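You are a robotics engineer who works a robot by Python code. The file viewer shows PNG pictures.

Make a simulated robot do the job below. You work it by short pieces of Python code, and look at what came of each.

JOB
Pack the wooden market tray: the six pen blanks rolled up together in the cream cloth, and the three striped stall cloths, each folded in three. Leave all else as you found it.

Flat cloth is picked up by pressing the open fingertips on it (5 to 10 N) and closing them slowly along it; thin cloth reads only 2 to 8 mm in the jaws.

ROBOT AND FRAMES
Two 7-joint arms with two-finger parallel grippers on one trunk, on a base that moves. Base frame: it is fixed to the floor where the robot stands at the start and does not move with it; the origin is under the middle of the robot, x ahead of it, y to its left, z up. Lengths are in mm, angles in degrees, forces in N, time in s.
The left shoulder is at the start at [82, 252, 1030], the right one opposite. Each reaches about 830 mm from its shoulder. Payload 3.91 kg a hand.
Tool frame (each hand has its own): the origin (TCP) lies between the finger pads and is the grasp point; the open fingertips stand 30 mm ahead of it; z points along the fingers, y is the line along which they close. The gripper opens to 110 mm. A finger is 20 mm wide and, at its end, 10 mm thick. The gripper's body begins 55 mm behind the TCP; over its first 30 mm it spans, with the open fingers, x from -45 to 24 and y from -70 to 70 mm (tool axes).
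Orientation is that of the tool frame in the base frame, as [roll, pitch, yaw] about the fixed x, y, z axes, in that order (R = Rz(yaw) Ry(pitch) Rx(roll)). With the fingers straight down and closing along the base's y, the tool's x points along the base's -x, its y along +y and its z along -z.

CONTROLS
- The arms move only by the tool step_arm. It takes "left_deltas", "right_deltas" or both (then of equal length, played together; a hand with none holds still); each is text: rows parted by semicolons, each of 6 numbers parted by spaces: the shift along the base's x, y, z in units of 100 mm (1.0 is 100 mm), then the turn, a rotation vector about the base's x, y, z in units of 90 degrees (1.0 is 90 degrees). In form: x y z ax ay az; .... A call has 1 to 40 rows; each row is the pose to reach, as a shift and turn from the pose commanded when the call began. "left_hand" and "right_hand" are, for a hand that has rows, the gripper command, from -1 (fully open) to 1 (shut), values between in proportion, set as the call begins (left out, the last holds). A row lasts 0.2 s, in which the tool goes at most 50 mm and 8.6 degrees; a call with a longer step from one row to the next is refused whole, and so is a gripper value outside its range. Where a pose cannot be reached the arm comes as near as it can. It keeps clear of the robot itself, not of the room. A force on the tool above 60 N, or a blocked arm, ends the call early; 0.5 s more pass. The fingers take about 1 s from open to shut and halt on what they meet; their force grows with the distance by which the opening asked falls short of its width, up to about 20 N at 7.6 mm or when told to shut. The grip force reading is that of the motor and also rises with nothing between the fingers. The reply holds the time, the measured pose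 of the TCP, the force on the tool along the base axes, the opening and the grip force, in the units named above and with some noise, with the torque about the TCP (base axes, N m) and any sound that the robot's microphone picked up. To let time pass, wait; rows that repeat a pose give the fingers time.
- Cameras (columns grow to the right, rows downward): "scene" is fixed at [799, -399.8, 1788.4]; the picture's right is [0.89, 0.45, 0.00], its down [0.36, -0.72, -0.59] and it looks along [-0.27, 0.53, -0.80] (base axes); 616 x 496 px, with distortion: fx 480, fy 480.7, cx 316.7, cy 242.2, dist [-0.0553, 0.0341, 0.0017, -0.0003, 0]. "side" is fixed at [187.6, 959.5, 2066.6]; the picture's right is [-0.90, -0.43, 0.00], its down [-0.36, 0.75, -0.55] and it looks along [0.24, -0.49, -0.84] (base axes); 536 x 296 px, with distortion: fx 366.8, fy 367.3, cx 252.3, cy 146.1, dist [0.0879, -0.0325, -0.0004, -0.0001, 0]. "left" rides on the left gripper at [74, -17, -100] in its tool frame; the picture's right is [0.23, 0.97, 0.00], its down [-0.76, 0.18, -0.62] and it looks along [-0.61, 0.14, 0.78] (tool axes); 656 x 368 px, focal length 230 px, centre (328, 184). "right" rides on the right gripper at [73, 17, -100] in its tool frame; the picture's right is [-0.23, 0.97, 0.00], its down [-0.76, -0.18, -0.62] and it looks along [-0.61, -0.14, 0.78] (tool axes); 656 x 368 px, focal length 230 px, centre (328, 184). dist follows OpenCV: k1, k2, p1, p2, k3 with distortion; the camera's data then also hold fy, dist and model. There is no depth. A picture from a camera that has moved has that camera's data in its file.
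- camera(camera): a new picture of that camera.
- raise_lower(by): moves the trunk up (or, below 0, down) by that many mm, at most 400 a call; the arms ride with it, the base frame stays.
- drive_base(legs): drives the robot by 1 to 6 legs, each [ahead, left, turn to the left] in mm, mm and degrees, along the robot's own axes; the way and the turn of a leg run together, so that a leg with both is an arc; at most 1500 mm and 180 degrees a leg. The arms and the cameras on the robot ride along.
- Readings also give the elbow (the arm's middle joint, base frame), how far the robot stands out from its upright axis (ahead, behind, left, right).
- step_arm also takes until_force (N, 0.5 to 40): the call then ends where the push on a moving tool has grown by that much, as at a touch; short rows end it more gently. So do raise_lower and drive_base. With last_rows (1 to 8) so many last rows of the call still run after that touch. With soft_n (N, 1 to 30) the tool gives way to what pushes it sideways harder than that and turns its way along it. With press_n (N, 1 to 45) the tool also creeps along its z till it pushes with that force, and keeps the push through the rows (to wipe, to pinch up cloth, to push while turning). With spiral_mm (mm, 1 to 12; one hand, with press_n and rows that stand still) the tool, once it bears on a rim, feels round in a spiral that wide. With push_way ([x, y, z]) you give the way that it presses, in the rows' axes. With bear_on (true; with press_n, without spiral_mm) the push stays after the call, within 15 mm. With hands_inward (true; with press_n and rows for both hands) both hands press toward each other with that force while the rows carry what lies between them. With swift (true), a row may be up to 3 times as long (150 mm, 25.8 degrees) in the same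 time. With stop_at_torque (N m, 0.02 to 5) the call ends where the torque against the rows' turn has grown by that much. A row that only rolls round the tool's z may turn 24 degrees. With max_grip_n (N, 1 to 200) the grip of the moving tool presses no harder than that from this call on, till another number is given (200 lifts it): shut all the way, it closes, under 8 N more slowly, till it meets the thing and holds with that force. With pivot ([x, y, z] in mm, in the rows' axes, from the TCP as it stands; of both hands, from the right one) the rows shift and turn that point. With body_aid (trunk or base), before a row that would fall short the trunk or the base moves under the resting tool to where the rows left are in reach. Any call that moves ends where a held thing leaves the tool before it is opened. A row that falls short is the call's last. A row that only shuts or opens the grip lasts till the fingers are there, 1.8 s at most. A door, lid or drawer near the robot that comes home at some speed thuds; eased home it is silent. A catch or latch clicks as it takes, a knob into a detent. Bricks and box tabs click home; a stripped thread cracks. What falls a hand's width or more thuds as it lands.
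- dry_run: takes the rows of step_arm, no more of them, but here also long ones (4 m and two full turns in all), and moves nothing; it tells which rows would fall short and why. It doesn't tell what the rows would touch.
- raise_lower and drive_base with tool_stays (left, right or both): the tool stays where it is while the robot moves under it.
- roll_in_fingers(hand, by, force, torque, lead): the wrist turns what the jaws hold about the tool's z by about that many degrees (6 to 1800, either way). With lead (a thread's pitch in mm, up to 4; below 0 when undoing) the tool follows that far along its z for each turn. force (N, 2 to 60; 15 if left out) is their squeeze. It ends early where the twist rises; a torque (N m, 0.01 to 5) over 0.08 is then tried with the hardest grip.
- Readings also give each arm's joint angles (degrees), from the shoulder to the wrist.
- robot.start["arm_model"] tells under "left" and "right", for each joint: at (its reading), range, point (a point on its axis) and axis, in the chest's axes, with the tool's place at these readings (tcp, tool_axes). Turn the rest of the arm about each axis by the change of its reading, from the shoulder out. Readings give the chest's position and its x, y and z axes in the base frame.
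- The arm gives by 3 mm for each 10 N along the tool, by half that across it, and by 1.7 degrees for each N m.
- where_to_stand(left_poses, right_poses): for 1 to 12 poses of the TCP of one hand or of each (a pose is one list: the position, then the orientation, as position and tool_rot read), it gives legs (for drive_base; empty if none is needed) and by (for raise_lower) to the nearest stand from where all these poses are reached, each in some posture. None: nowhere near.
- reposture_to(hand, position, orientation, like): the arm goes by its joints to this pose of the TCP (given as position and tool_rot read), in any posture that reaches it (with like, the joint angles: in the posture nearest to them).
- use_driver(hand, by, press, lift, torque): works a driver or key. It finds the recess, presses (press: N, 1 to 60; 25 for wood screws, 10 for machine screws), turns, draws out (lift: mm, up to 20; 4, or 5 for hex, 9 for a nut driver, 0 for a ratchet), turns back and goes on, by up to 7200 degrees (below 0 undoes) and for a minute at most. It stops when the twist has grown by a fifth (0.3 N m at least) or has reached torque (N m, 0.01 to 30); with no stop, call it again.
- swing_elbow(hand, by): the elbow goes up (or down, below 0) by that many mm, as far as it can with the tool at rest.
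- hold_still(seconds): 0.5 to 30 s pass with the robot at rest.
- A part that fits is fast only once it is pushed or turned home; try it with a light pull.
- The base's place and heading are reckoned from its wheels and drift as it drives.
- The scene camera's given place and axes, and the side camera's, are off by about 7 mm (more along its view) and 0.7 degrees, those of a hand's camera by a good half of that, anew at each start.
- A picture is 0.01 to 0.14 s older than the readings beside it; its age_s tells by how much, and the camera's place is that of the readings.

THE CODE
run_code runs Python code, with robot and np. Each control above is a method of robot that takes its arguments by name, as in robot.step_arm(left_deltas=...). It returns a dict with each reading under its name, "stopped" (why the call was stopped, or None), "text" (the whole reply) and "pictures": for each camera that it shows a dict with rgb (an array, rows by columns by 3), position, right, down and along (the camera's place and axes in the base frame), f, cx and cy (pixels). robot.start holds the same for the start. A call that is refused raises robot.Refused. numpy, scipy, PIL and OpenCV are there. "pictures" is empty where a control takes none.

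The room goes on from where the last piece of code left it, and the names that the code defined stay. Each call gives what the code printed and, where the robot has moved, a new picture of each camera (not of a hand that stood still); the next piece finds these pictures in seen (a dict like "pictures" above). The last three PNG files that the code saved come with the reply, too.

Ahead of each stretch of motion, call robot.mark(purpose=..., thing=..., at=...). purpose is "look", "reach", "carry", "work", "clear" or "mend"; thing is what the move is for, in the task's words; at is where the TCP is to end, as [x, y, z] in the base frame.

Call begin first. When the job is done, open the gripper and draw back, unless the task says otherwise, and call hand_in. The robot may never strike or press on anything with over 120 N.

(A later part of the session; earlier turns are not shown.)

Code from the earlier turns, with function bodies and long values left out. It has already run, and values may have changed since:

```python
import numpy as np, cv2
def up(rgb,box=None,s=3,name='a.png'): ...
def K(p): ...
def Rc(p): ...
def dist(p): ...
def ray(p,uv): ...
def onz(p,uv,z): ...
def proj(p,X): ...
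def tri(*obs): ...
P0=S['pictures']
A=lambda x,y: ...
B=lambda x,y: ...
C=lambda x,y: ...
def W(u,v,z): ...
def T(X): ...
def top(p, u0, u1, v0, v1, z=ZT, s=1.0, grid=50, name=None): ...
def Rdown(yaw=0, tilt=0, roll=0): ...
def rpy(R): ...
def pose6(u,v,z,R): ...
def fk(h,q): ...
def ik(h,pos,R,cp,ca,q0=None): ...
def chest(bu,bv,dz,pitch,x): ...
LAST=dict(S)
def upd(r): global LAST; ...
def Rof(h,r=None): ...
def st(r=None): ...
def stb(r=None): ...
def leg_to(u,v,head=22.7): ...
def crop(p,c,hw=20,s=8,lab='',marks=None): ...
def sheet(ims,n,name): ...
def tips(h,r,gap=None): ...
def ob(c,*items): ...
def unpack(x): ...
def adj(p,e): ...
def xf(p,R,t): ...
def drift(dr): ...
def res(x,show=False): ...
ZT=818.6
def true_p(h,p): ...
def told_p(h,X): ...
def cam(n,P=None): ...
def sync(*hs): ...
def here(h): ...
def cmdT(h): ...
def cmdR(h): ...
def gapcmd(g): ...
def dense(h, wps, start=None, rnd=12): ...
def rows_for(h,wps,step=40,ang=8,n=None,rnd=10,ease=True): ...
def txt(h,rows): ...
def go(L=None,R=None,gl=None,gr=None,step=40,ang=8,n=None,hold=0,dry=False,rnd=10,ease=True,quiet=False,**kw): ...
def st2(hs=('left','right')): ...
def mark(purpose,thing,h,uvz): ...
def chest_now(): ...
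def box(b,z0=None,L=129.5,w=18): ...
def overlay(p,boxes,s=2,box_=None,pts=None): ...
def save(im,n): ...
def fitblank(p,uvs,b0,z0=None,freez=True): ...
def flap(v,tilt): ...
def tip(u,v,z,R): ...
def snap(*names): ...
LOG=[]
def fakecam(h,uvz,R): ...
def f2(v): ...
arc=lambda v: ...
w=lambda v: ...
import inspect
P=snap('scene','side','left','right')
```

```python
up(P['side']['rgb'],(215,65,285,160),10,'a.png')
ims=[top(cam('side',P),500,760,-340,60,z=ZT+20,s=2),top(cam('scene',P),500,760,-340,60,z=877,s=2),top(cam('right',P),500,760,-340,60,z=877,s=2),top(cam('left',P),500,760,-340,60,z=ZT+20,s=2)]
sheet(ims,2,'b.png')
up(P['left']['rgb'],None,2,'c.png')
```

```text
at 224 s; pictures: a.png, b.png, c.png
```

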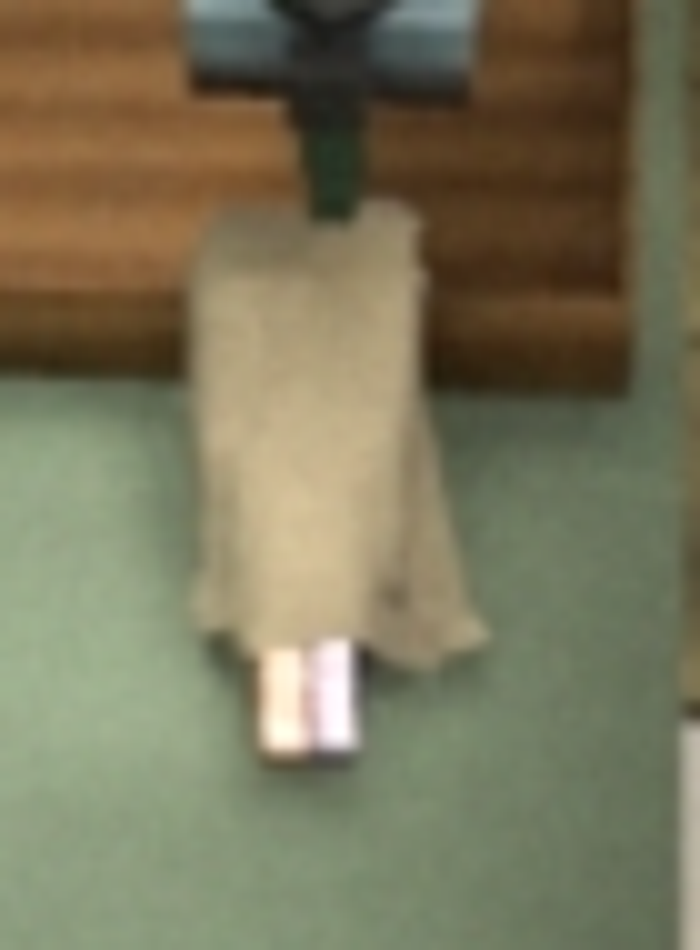

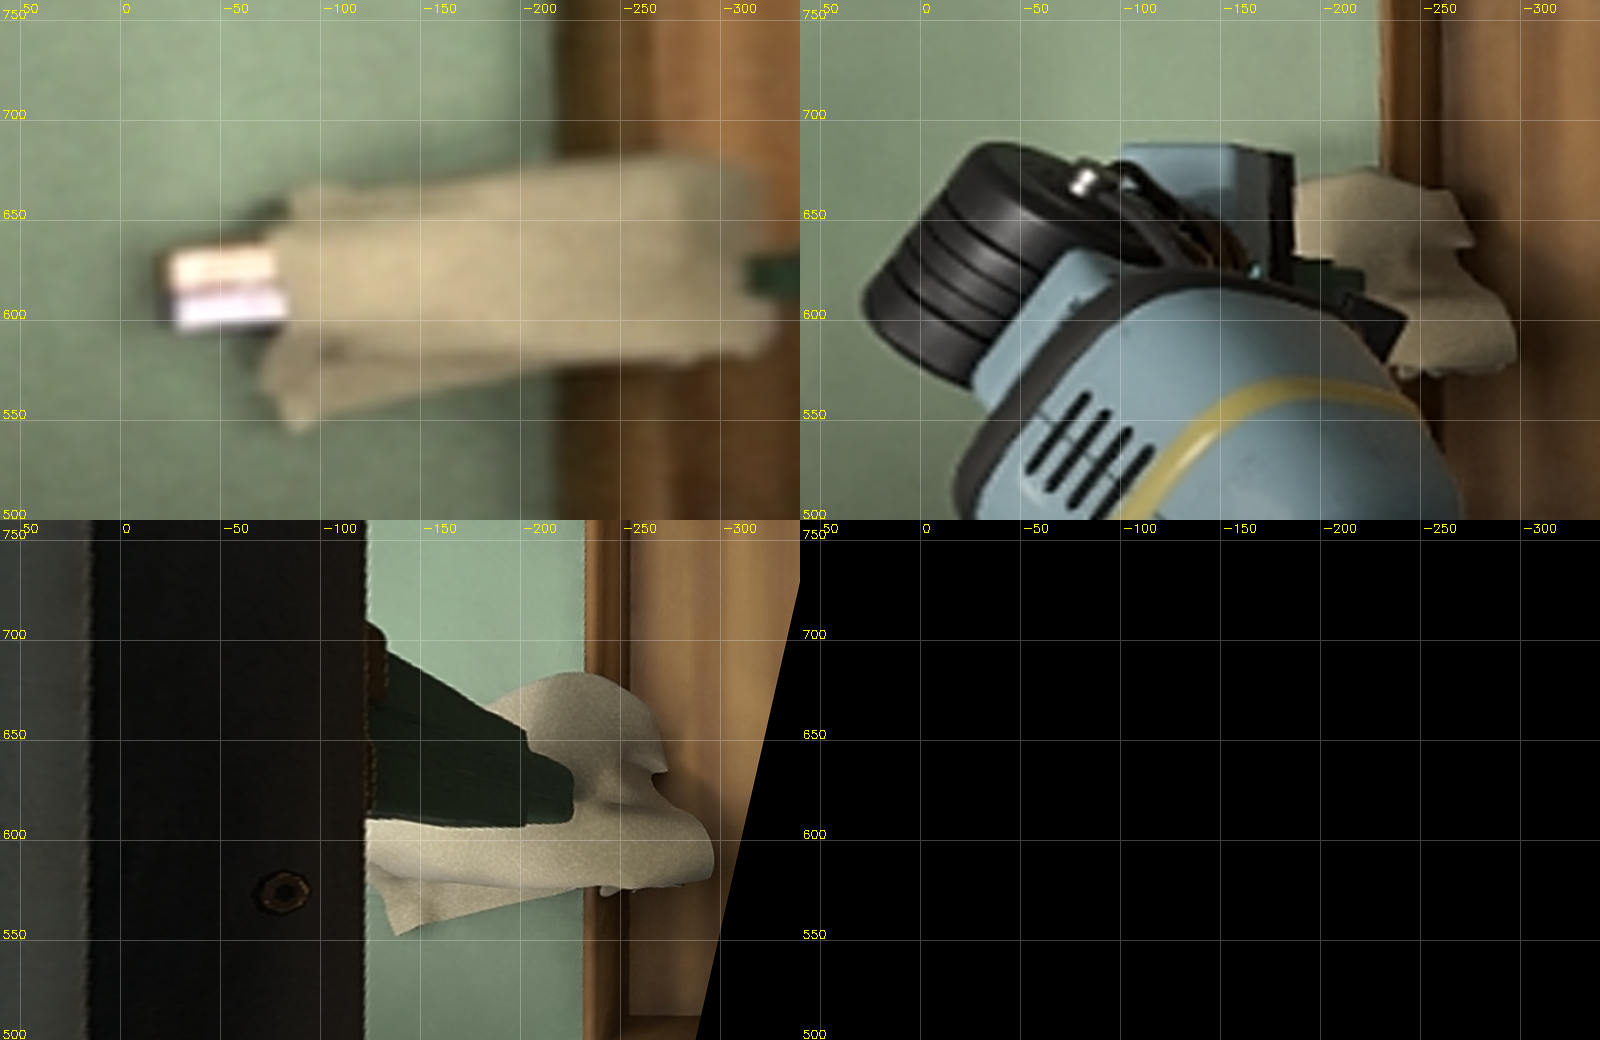

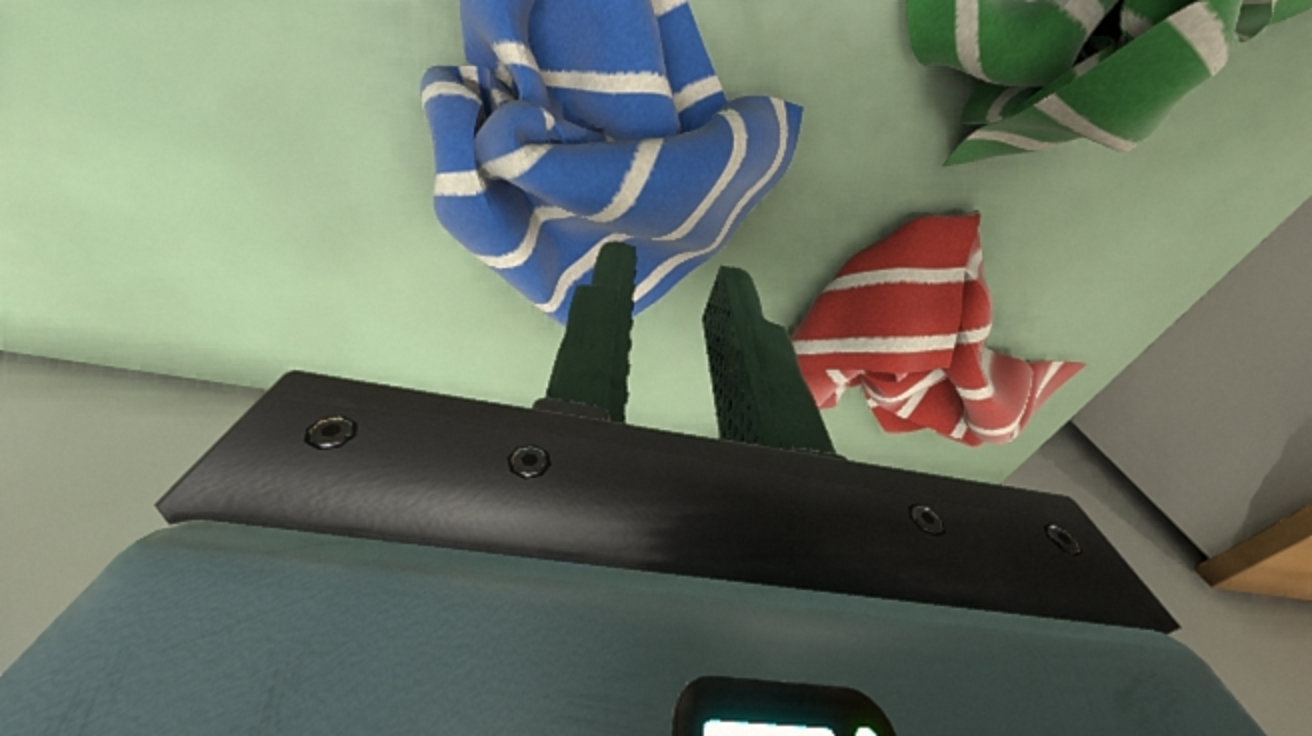

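```python
sync()
Rl=Rdown(-90,30)
r=go(L=[((660,230,960),Rdown(-45,15)),tip(617,40,850,Rl)],dry=True)
```

```text
dry 13 every row is in reach
at 224 s; pictures: scene, side
```

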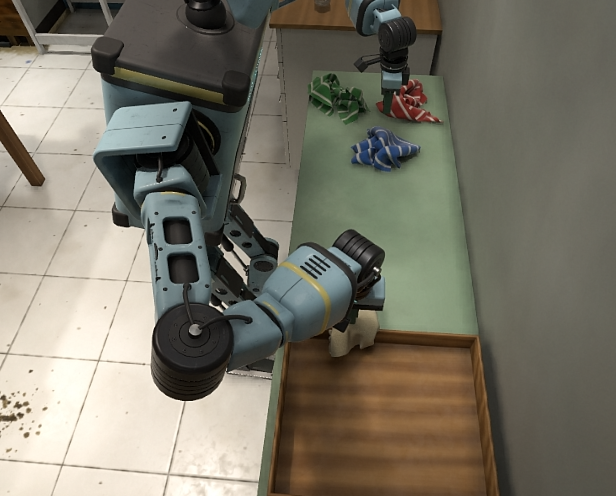

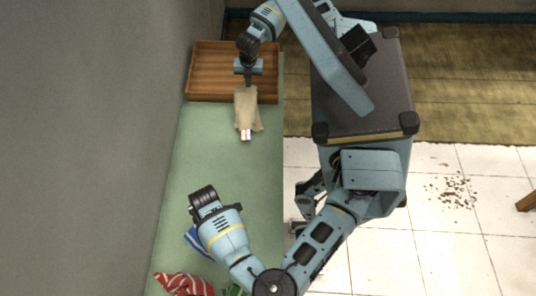

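```python
mark('mend','pen blanks sticking out of the cream roll','left',tip(617,30,845,Rl)[0])
r=go(L=[((660,230,960),Rdown(-45,15)),tip(617,30,845,Rl)],gl=90,step=45)
P=snap('left','side','scene')
up(P['left']['rgb'],None,2,'a.png');up(P['left']['rgb'],(230,30,470,210),5,'b.png')
```

```text
t 227.5 stopped None ["left joints allow a turn about the tool's z of: [280.0, -210.0]"]
  left [617.1  44.7 871.3] F [0.2 0.2 0.3] gap 90.1 gf 0.1 q [  88   17 -105  105   66  -46    5]
at 227 s; pictures: scene, left, side, a.png, b.png
```

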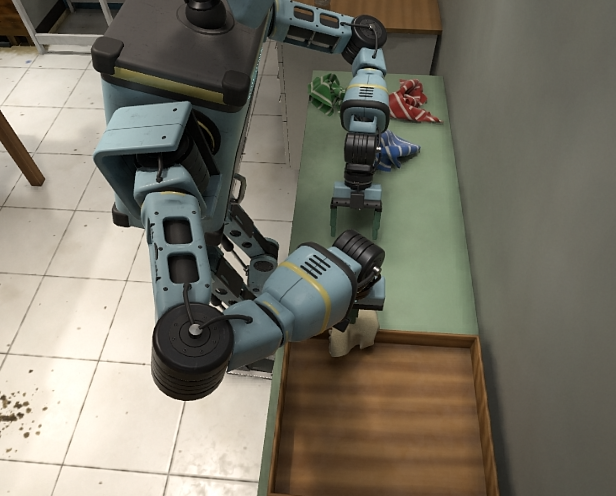

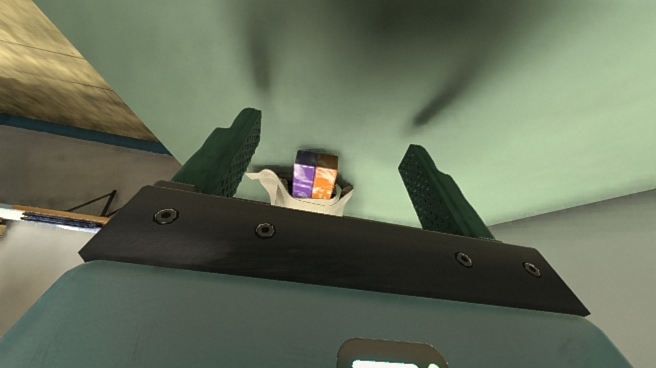

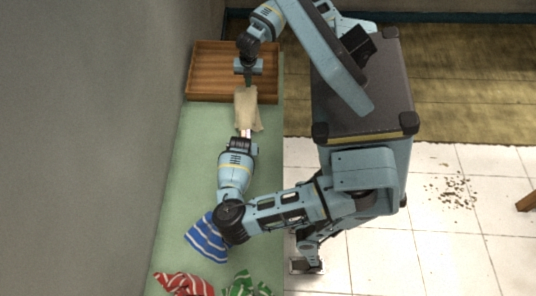

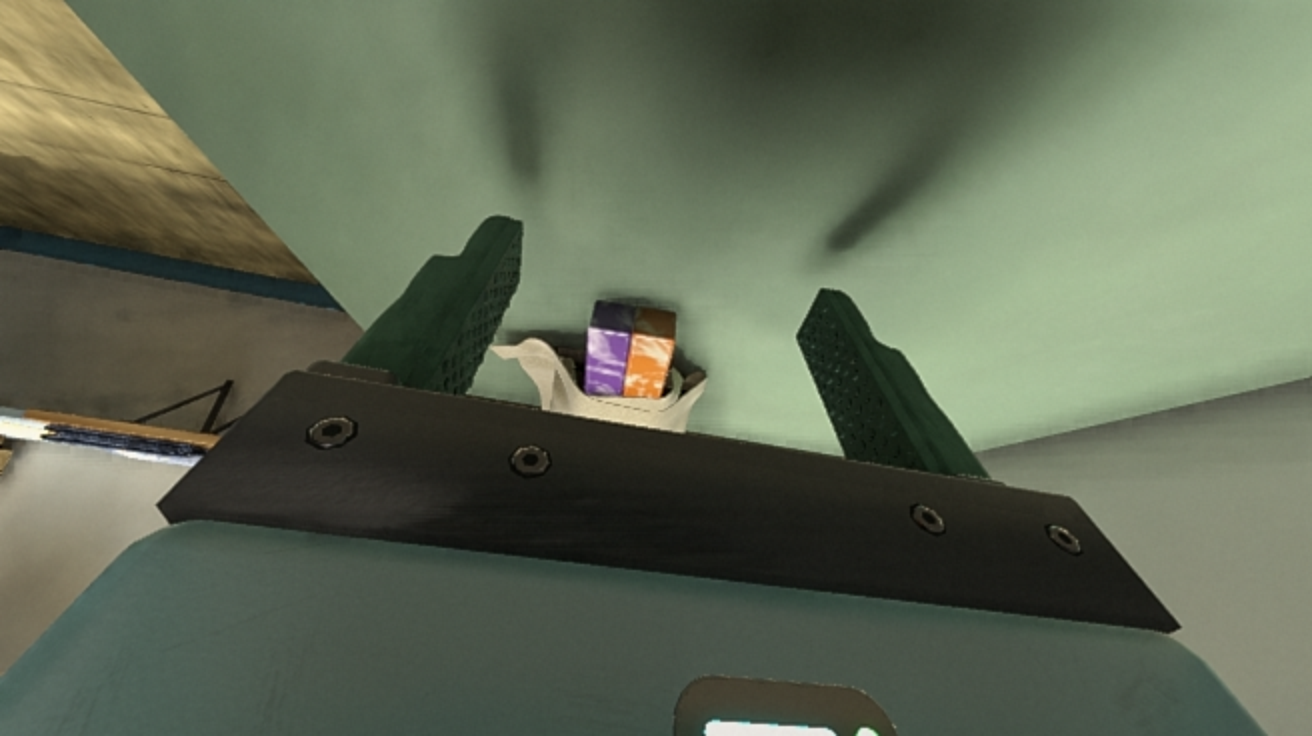

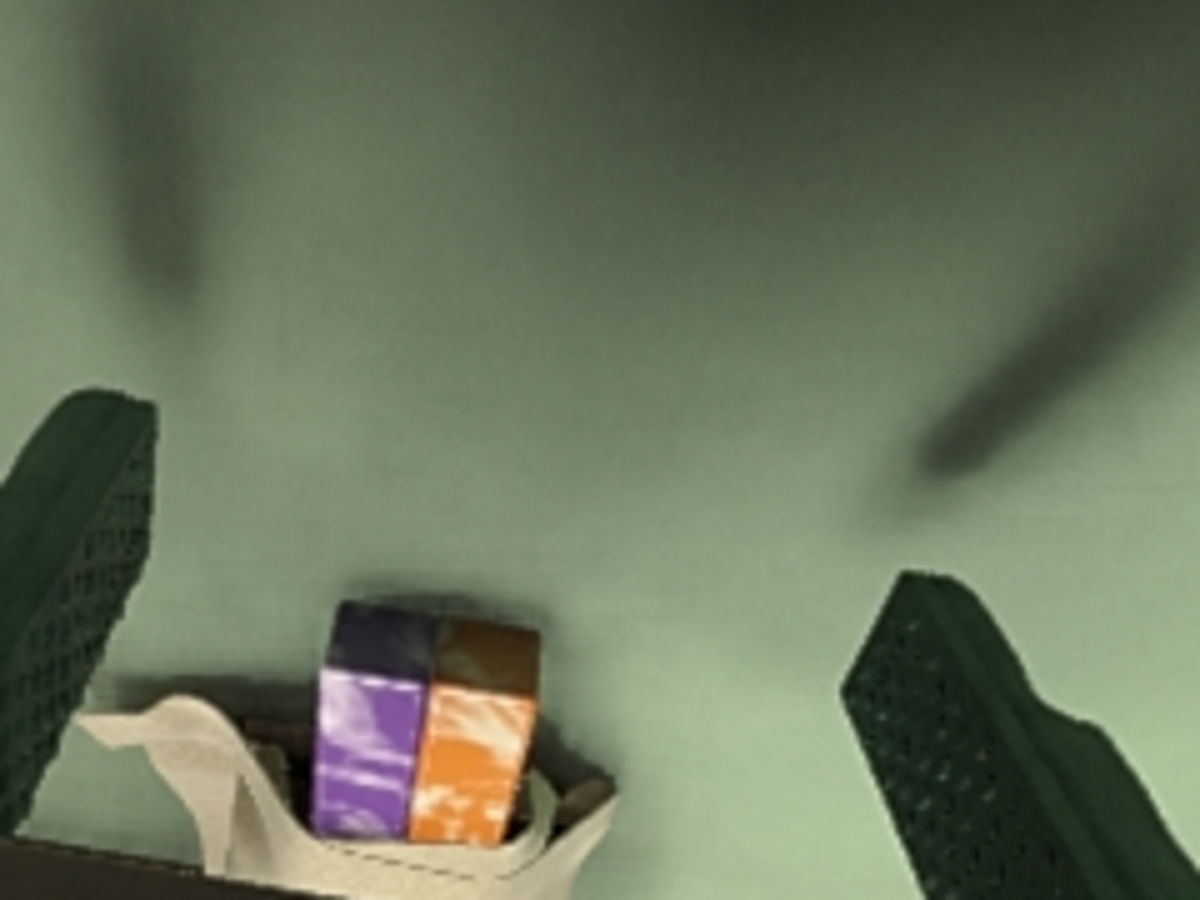

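```python
cl=cam('left',P);cs=cam('side',P)
px=lambda x,y:(230+x/5,30+y/5)
for nm,q in dict(b1=(340,602),b2=(440,616),b3=(540,630)).items(): print(nm,T(onz(cl,px(*q),ZT)).round(1))
from scipy.optimize import least_squares
def blanks(x):
    u,v,yaw,sl=x;yaw=np.radians(yaw);sl=np.radians(sl)
    ax=np.array([np.sin(yaw)*np.cos(sl),-np.cos(yaw)*np.cos(sl),np.sin(sl)]);sd=np.array([np.cos(yaw),np.sin(yaw),0]);n=np.cross(sd,ax);n=n if n[2]>0 else -n
    o=np.array([u,v,ZT]);return o,ax,sd,n
def f(x):
    o,ax,sd,n=blanks(x[:4]);w=18.5
    pts=[o-w*sd,o,o+w*sd,o-w*sd+w*n,o+w*n,o+w*sd+w*n,o-w*sd+w*n+ax*x[4],o+w*n+ax*x[5],o+w*sd+w*n+ax*x[6]]
    obs=[(340,602),(440,616),(540,630),(320,668),(427,682),(535,697),(313,835),(408,842),(502,847)]
    return (proj(cl,np.array([W(*p) for p in pts]))-np.array([px(*q) for q in obs])).ravel()
s=least_squares(f,[617,-30,0,20,50,50,50]);print(s.x.round(1),np.abs(s.fun).max())
im=P['left']['rgb'][120:230,230:380][::-1,::-1].astype(float)
im=(255*(im/255)**0.55).astype(np.uint8);up(np.ascontiguousarray(im),None,9,'a.png')
```

```text
b1 [595.6 -38.7 818.6]
b2 [613.8 -36.4 818.6]
b3 [632.1 -34.2 818.6]
[613.7 -36.5   5.8  22.7  44.1  42.2  39.7] 0.3307437484361344
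at 227 s; pictures: a.png
```

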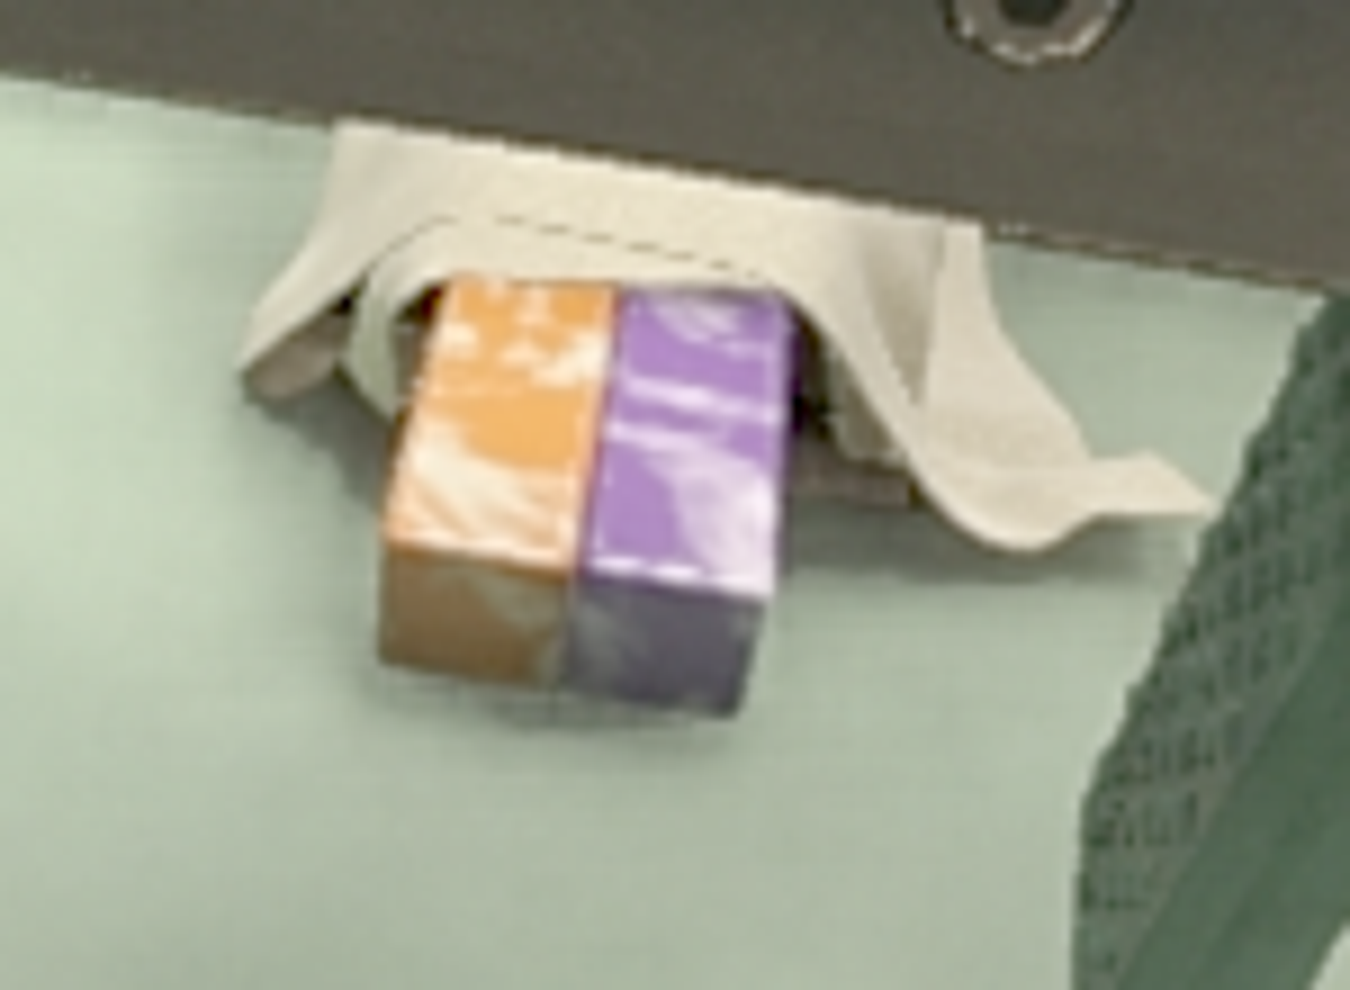

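```python
for nm,q,z in [('bottom edge near',(265,718),ZT+2),('far corner',(605,780),ZT+2),('far corner top',(617,795),ZT+8),('flap corner',(78,715),ZT+15),('flap fold',(180,697),ZT+8)]:
    print(nm,T(onz(cl,px(*q),z)).round(1))
print(T(tri((cl,px(78,715)),(cs,(215+490/10,65+635/10)))[0]).round(1))
print(T(tri((cl,px(617,795)),(cs,(215+195/10,65+620/10)))[0]).round(1))
go(L=[tip(619,-60,868,Rl),tip(619,-98,858,Rl),tip(619,-100,829,Rl)],dry=True)
```

```text
bottom edge near [583.1 -93.9 820.6]
far corner [662.2 -93.2 820.6]
far corner top [663.4 -86.3 826.6]
flap corner [547.3 -79.4 833.6]
flap fold [566.5 -76.9 826.6]
[542.4 -95.2 827. ]
[666.3 -99.7 821.3]
dry 6 every row is in reach
at 227 s; pictures: scene, side
```

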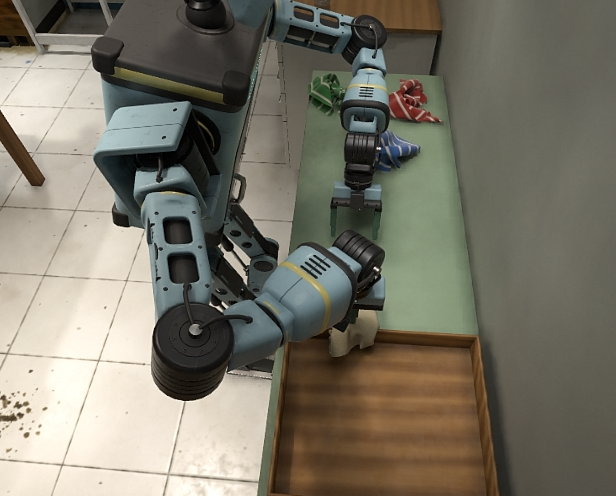

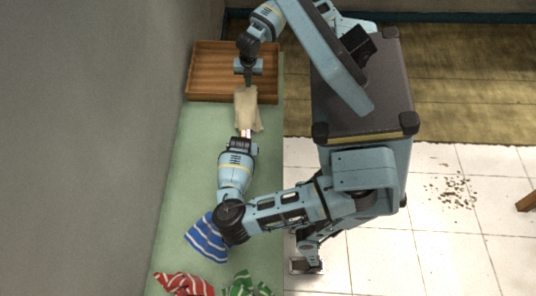

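```python
mark('mend','cream roll, open end','left',tip(620,-110,829,Rl)[0])
r=go(L=[tip(620,-60,868,Rl),tip(620,-106,860,Rl),tip(620,-110,830,Rl)],gl=110,step=35)
P=snap('left','right','side')
up(np.ascontiguousarray(P['left']['rgb'][::-1,::-1]),None,2,'a.png');up(P['right']['rgb'],None,2,'b.png')
```

```text
t 229.2 stopped None ["left joints allow a turn about the tool's z of: [180.0, -190.0]"]
  left [619.5 -95.2 856.5] F [0.3 0.3 0.4] gap 110.0 gf 0.1 q [  84   -7 -104   80   70  -47    3]
at 229 s; pictures: scene, left, side, a.png, b.png
```

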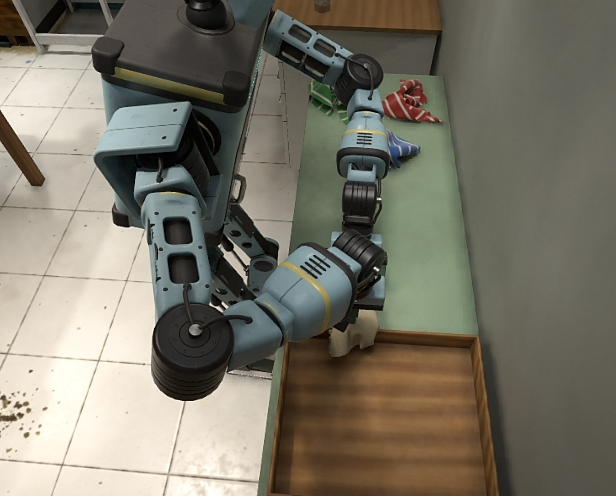

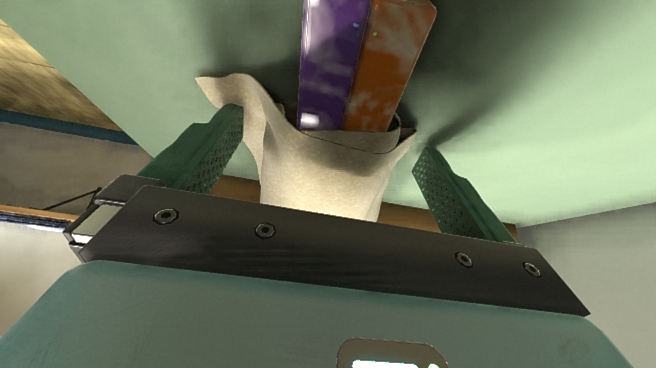

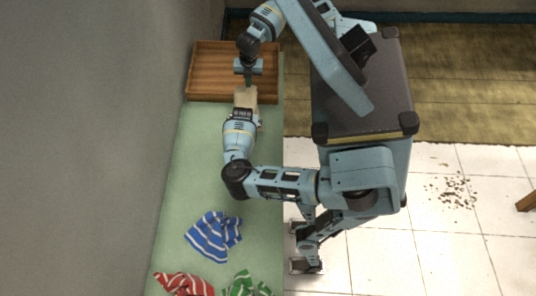

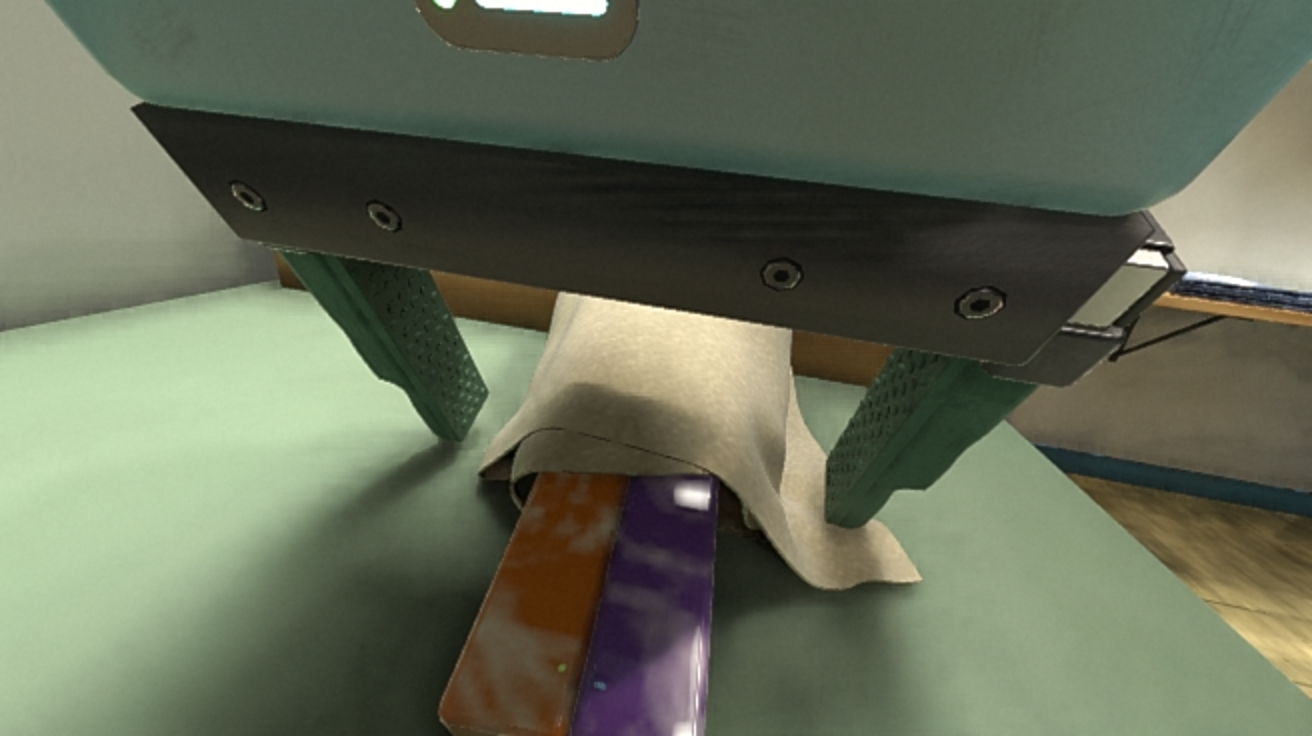

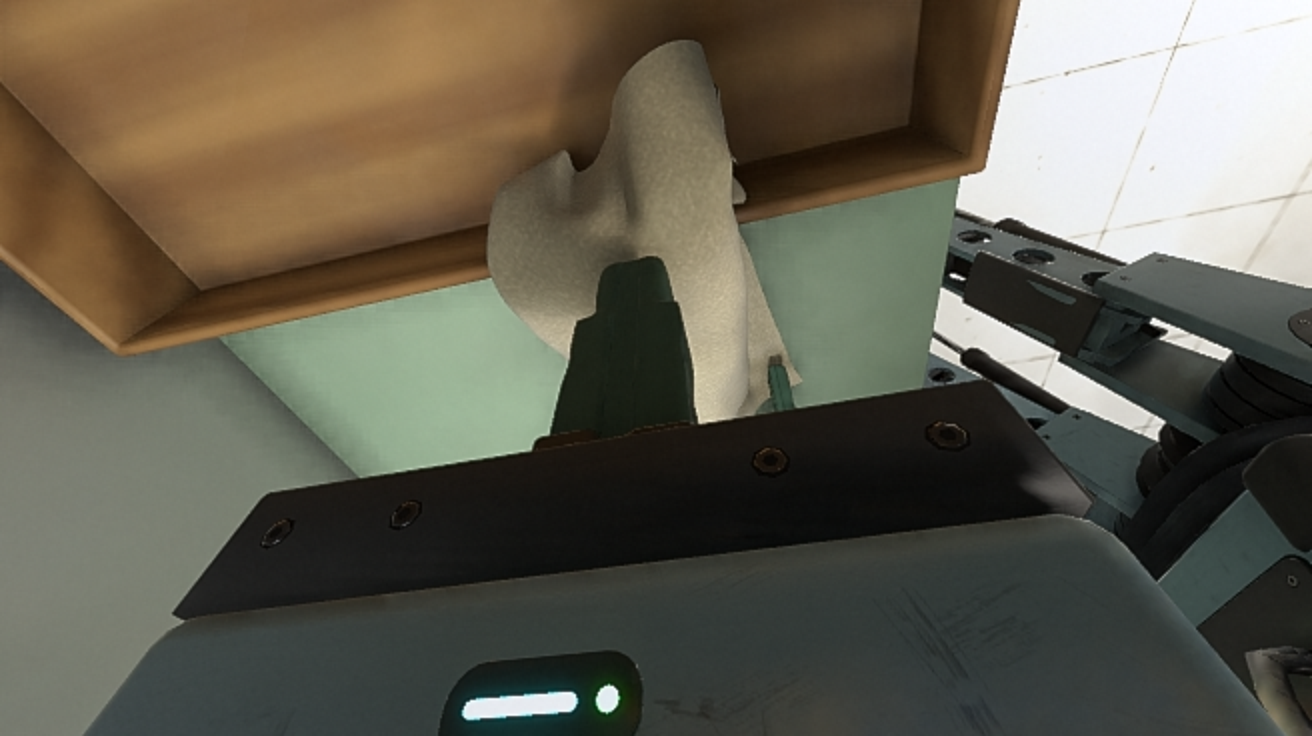

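```python
r=go(L=[tip(620,-110,828,Rl)],gl=0,n=5,max_grip_n=20)
P=snap('left','right')
up(np.ascontiguousarray(P['left']['rgb'][::-1,::-1]),None,2,'a.png');up(P['right']['rgb'],None,2,'b.png')
```

```text
t 231.6 stopped None ["left joints allow a turn about the tool's z of: [180.0, -190.0]"]
  left [620.  -94.8 855.1] F [0.3 0.8 2. ] gap 39.3 gf 19.9 q [  84   -7 -104   80   69  -47    3]
at 233 s; pictures: scene, left, side, a.png, b.png
```

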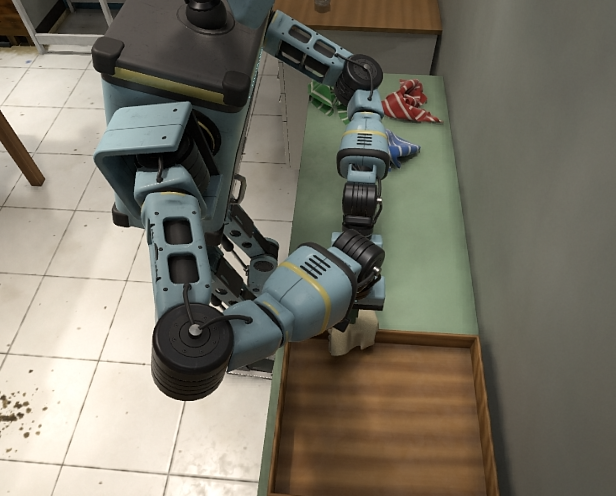

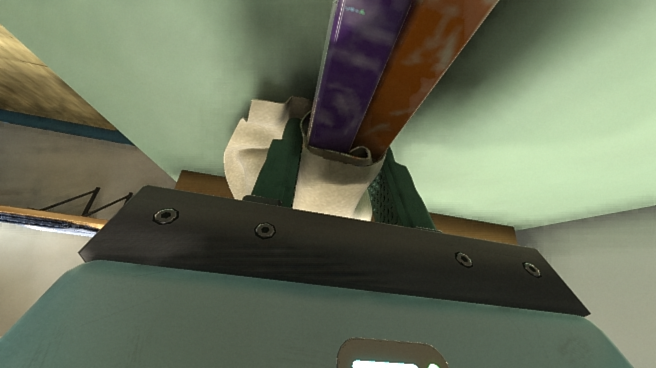

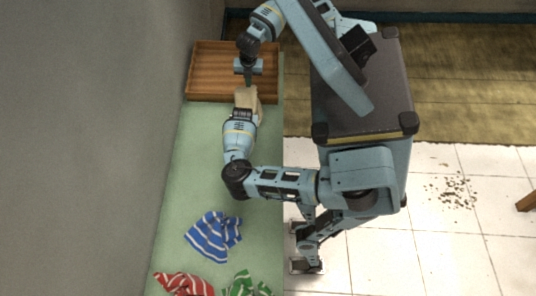

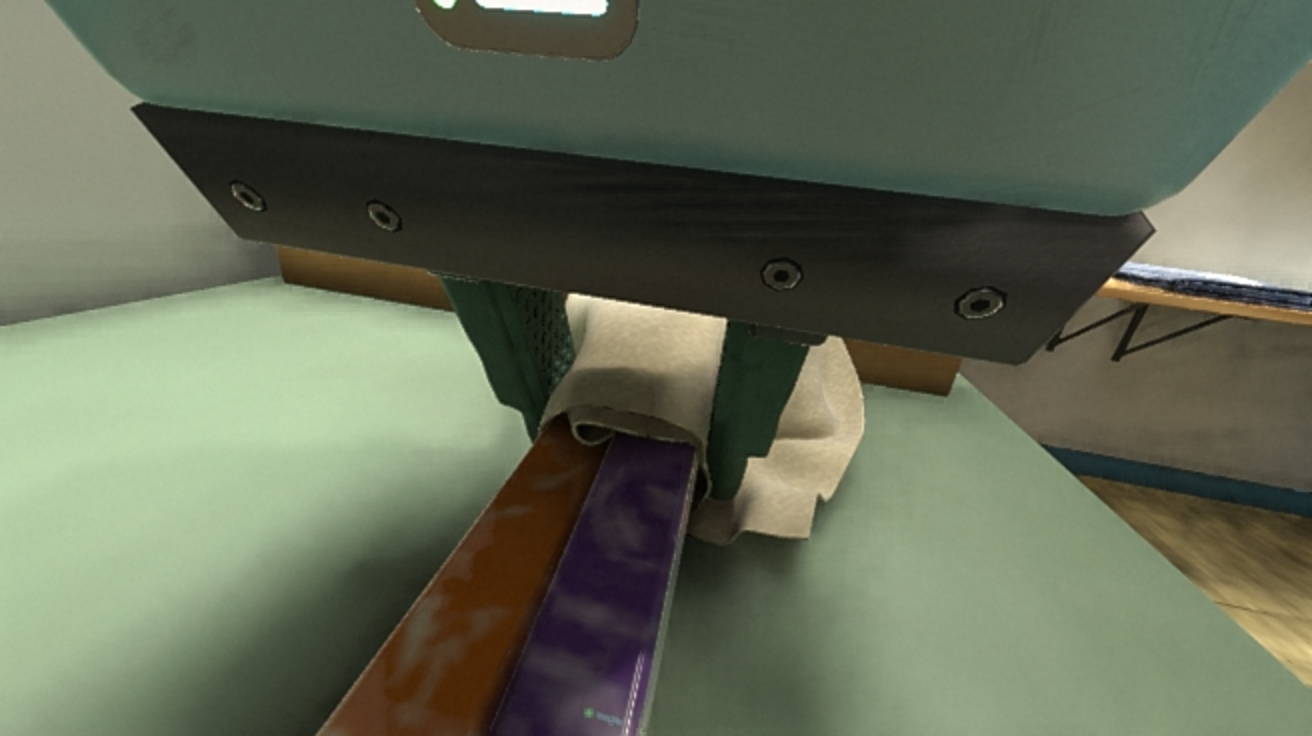

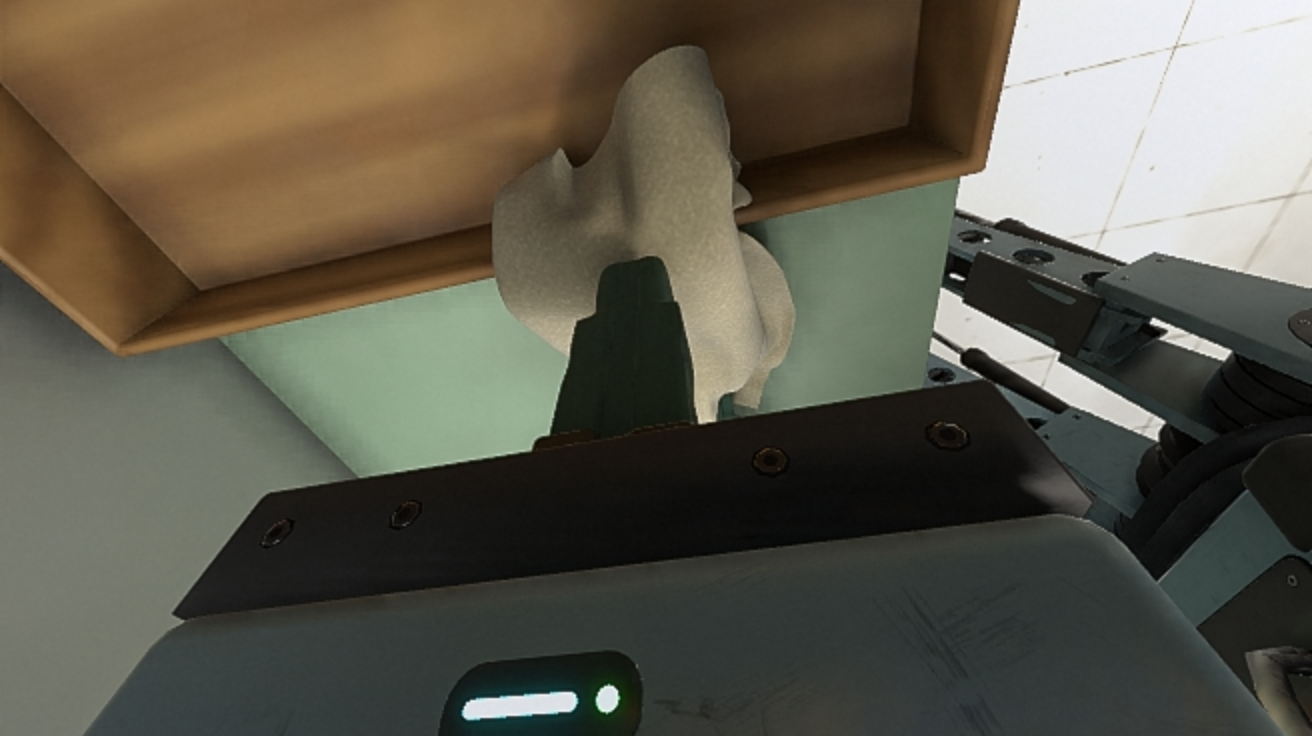

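```python
cl=cam('left',P)
un=lambda x,y:(656-x/2,368-y/2)
def g(x):
    u,z0,yaw,sl=x;yaw=np.radians(yaw);sl=np.radians(sl)
    ax=np.array([np.sin(yaw)*np.cos(sl),-np.cos(yaw)*np.cos(sl),np.sin(sl)]);sd=np.array([np.cos(yaw),np.sin(yaw),0])
    o=np.array([u,-80,z0]);res=[]
    for k,obs in ((1,[(548,425),(320,732)]),(0,[(613,436),(492,732)]),(-1,[(694,446),(640,732)])):
        a=W(*(o+k*18.5*sd));b=W(*(o+k*18.5*sd+ax))-a
        for q in obs:
            O,d=ray(cl,un(*q));n=np.cross(b,d);res.append((O-a)@n/np.linalg.norm(n))
    return res
s=least_squares(g,[620,850,0,10]);print(s.x.round(1),np.round(s.fun,1), T(cl['position']).round(0))
print(LAST['text'])
```

```text
[623.2 845.7   2.1   3.9] [-0.6  0.3  1.1 -0.5 -0.5  0.3] [601.   8. 906.]
time_s: 231.6
left_position: [606.0, 148.8, 856.5]
left_tool_rot: [-180.0, 29.8, 113.0]
left_wrist_force: [0.0, 0.9, 2.0]
left_wrist_torque: [0.03, -0.01, 0.03]
left_finger_gap: 39.3
left_grasp_force: 19.9
left_joint angles: [84.4, -7.4, -103.5, 79.6, 69.4, -46.7, 2.9]
left_elbow: [437.2, 502.1, 1103.1]
right_position: [653.0, 9.3, 954.2]
right_tool_rot: [-179.9, -0.5, -66.9]
right_wrist_force: [0.2, 0.0, -0.1]
right_wrist_torque: [0.0, 0.01, -0.01]
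right_finger_gap: 0.0
right_grasp_force: 15.7
right_joint angles: [114.0, 76.5, -115.9, 127.3, 80.5, -75.2, -38.8]
right_elbow: [543.0, -265.9, 1228.9]
left joints allow a turn about the tool's z of: [180.0, -190.0]
trunk travel left (down, up): [-480.0, 34.0]
robot x, y, heading: [196.6, 210.8, 22.5]
stands out: [420.0, 280.0, 310.0, 640.0]
chest position: [209.8, 212.3, 1231.3]
chest axes: [[0.8905, 0.3708, -0.2635], [-0.3844, 0.9232, -0.0001], [0.2433, 0.1014, 0.9646]]
at 233 s; pictures: none, as the robot has not moved
```

```python
mark('mend','cream roll, off the tray rim','left',tip(620,20,831,Rl)[0])
r=go(L=[tip(620,-95,833,Rl),tip(620,20,831,Rl)],step=16)
P=snap('left','right','side','scene')
up(np.ascontiguousarray(P['left']['rgb'][::-1,::-1]),None,2,'a.png');up(P['right']['rgb'],None,2,'b.png')
sheet([top(cam('side',P),500,760,-280,160,z=ZT+20,s=2),top(cam('scene',P),500,760,-280,160,z=ZT+20,s=2)],1,'c.png')
```

```text
t 235.6 stopped None ["left joints allow a turn about the tool's z of: [270.0, -210.0]"]
  left [619.8  34.4 857.1] F [ 0.8 -0.9 -0.9] gap 39.1 gf 19.3 q [  87   14 -106  102   65  -45    5]
at 237 s; pictures: scene, left, side, a.png, b.png, c.png
```

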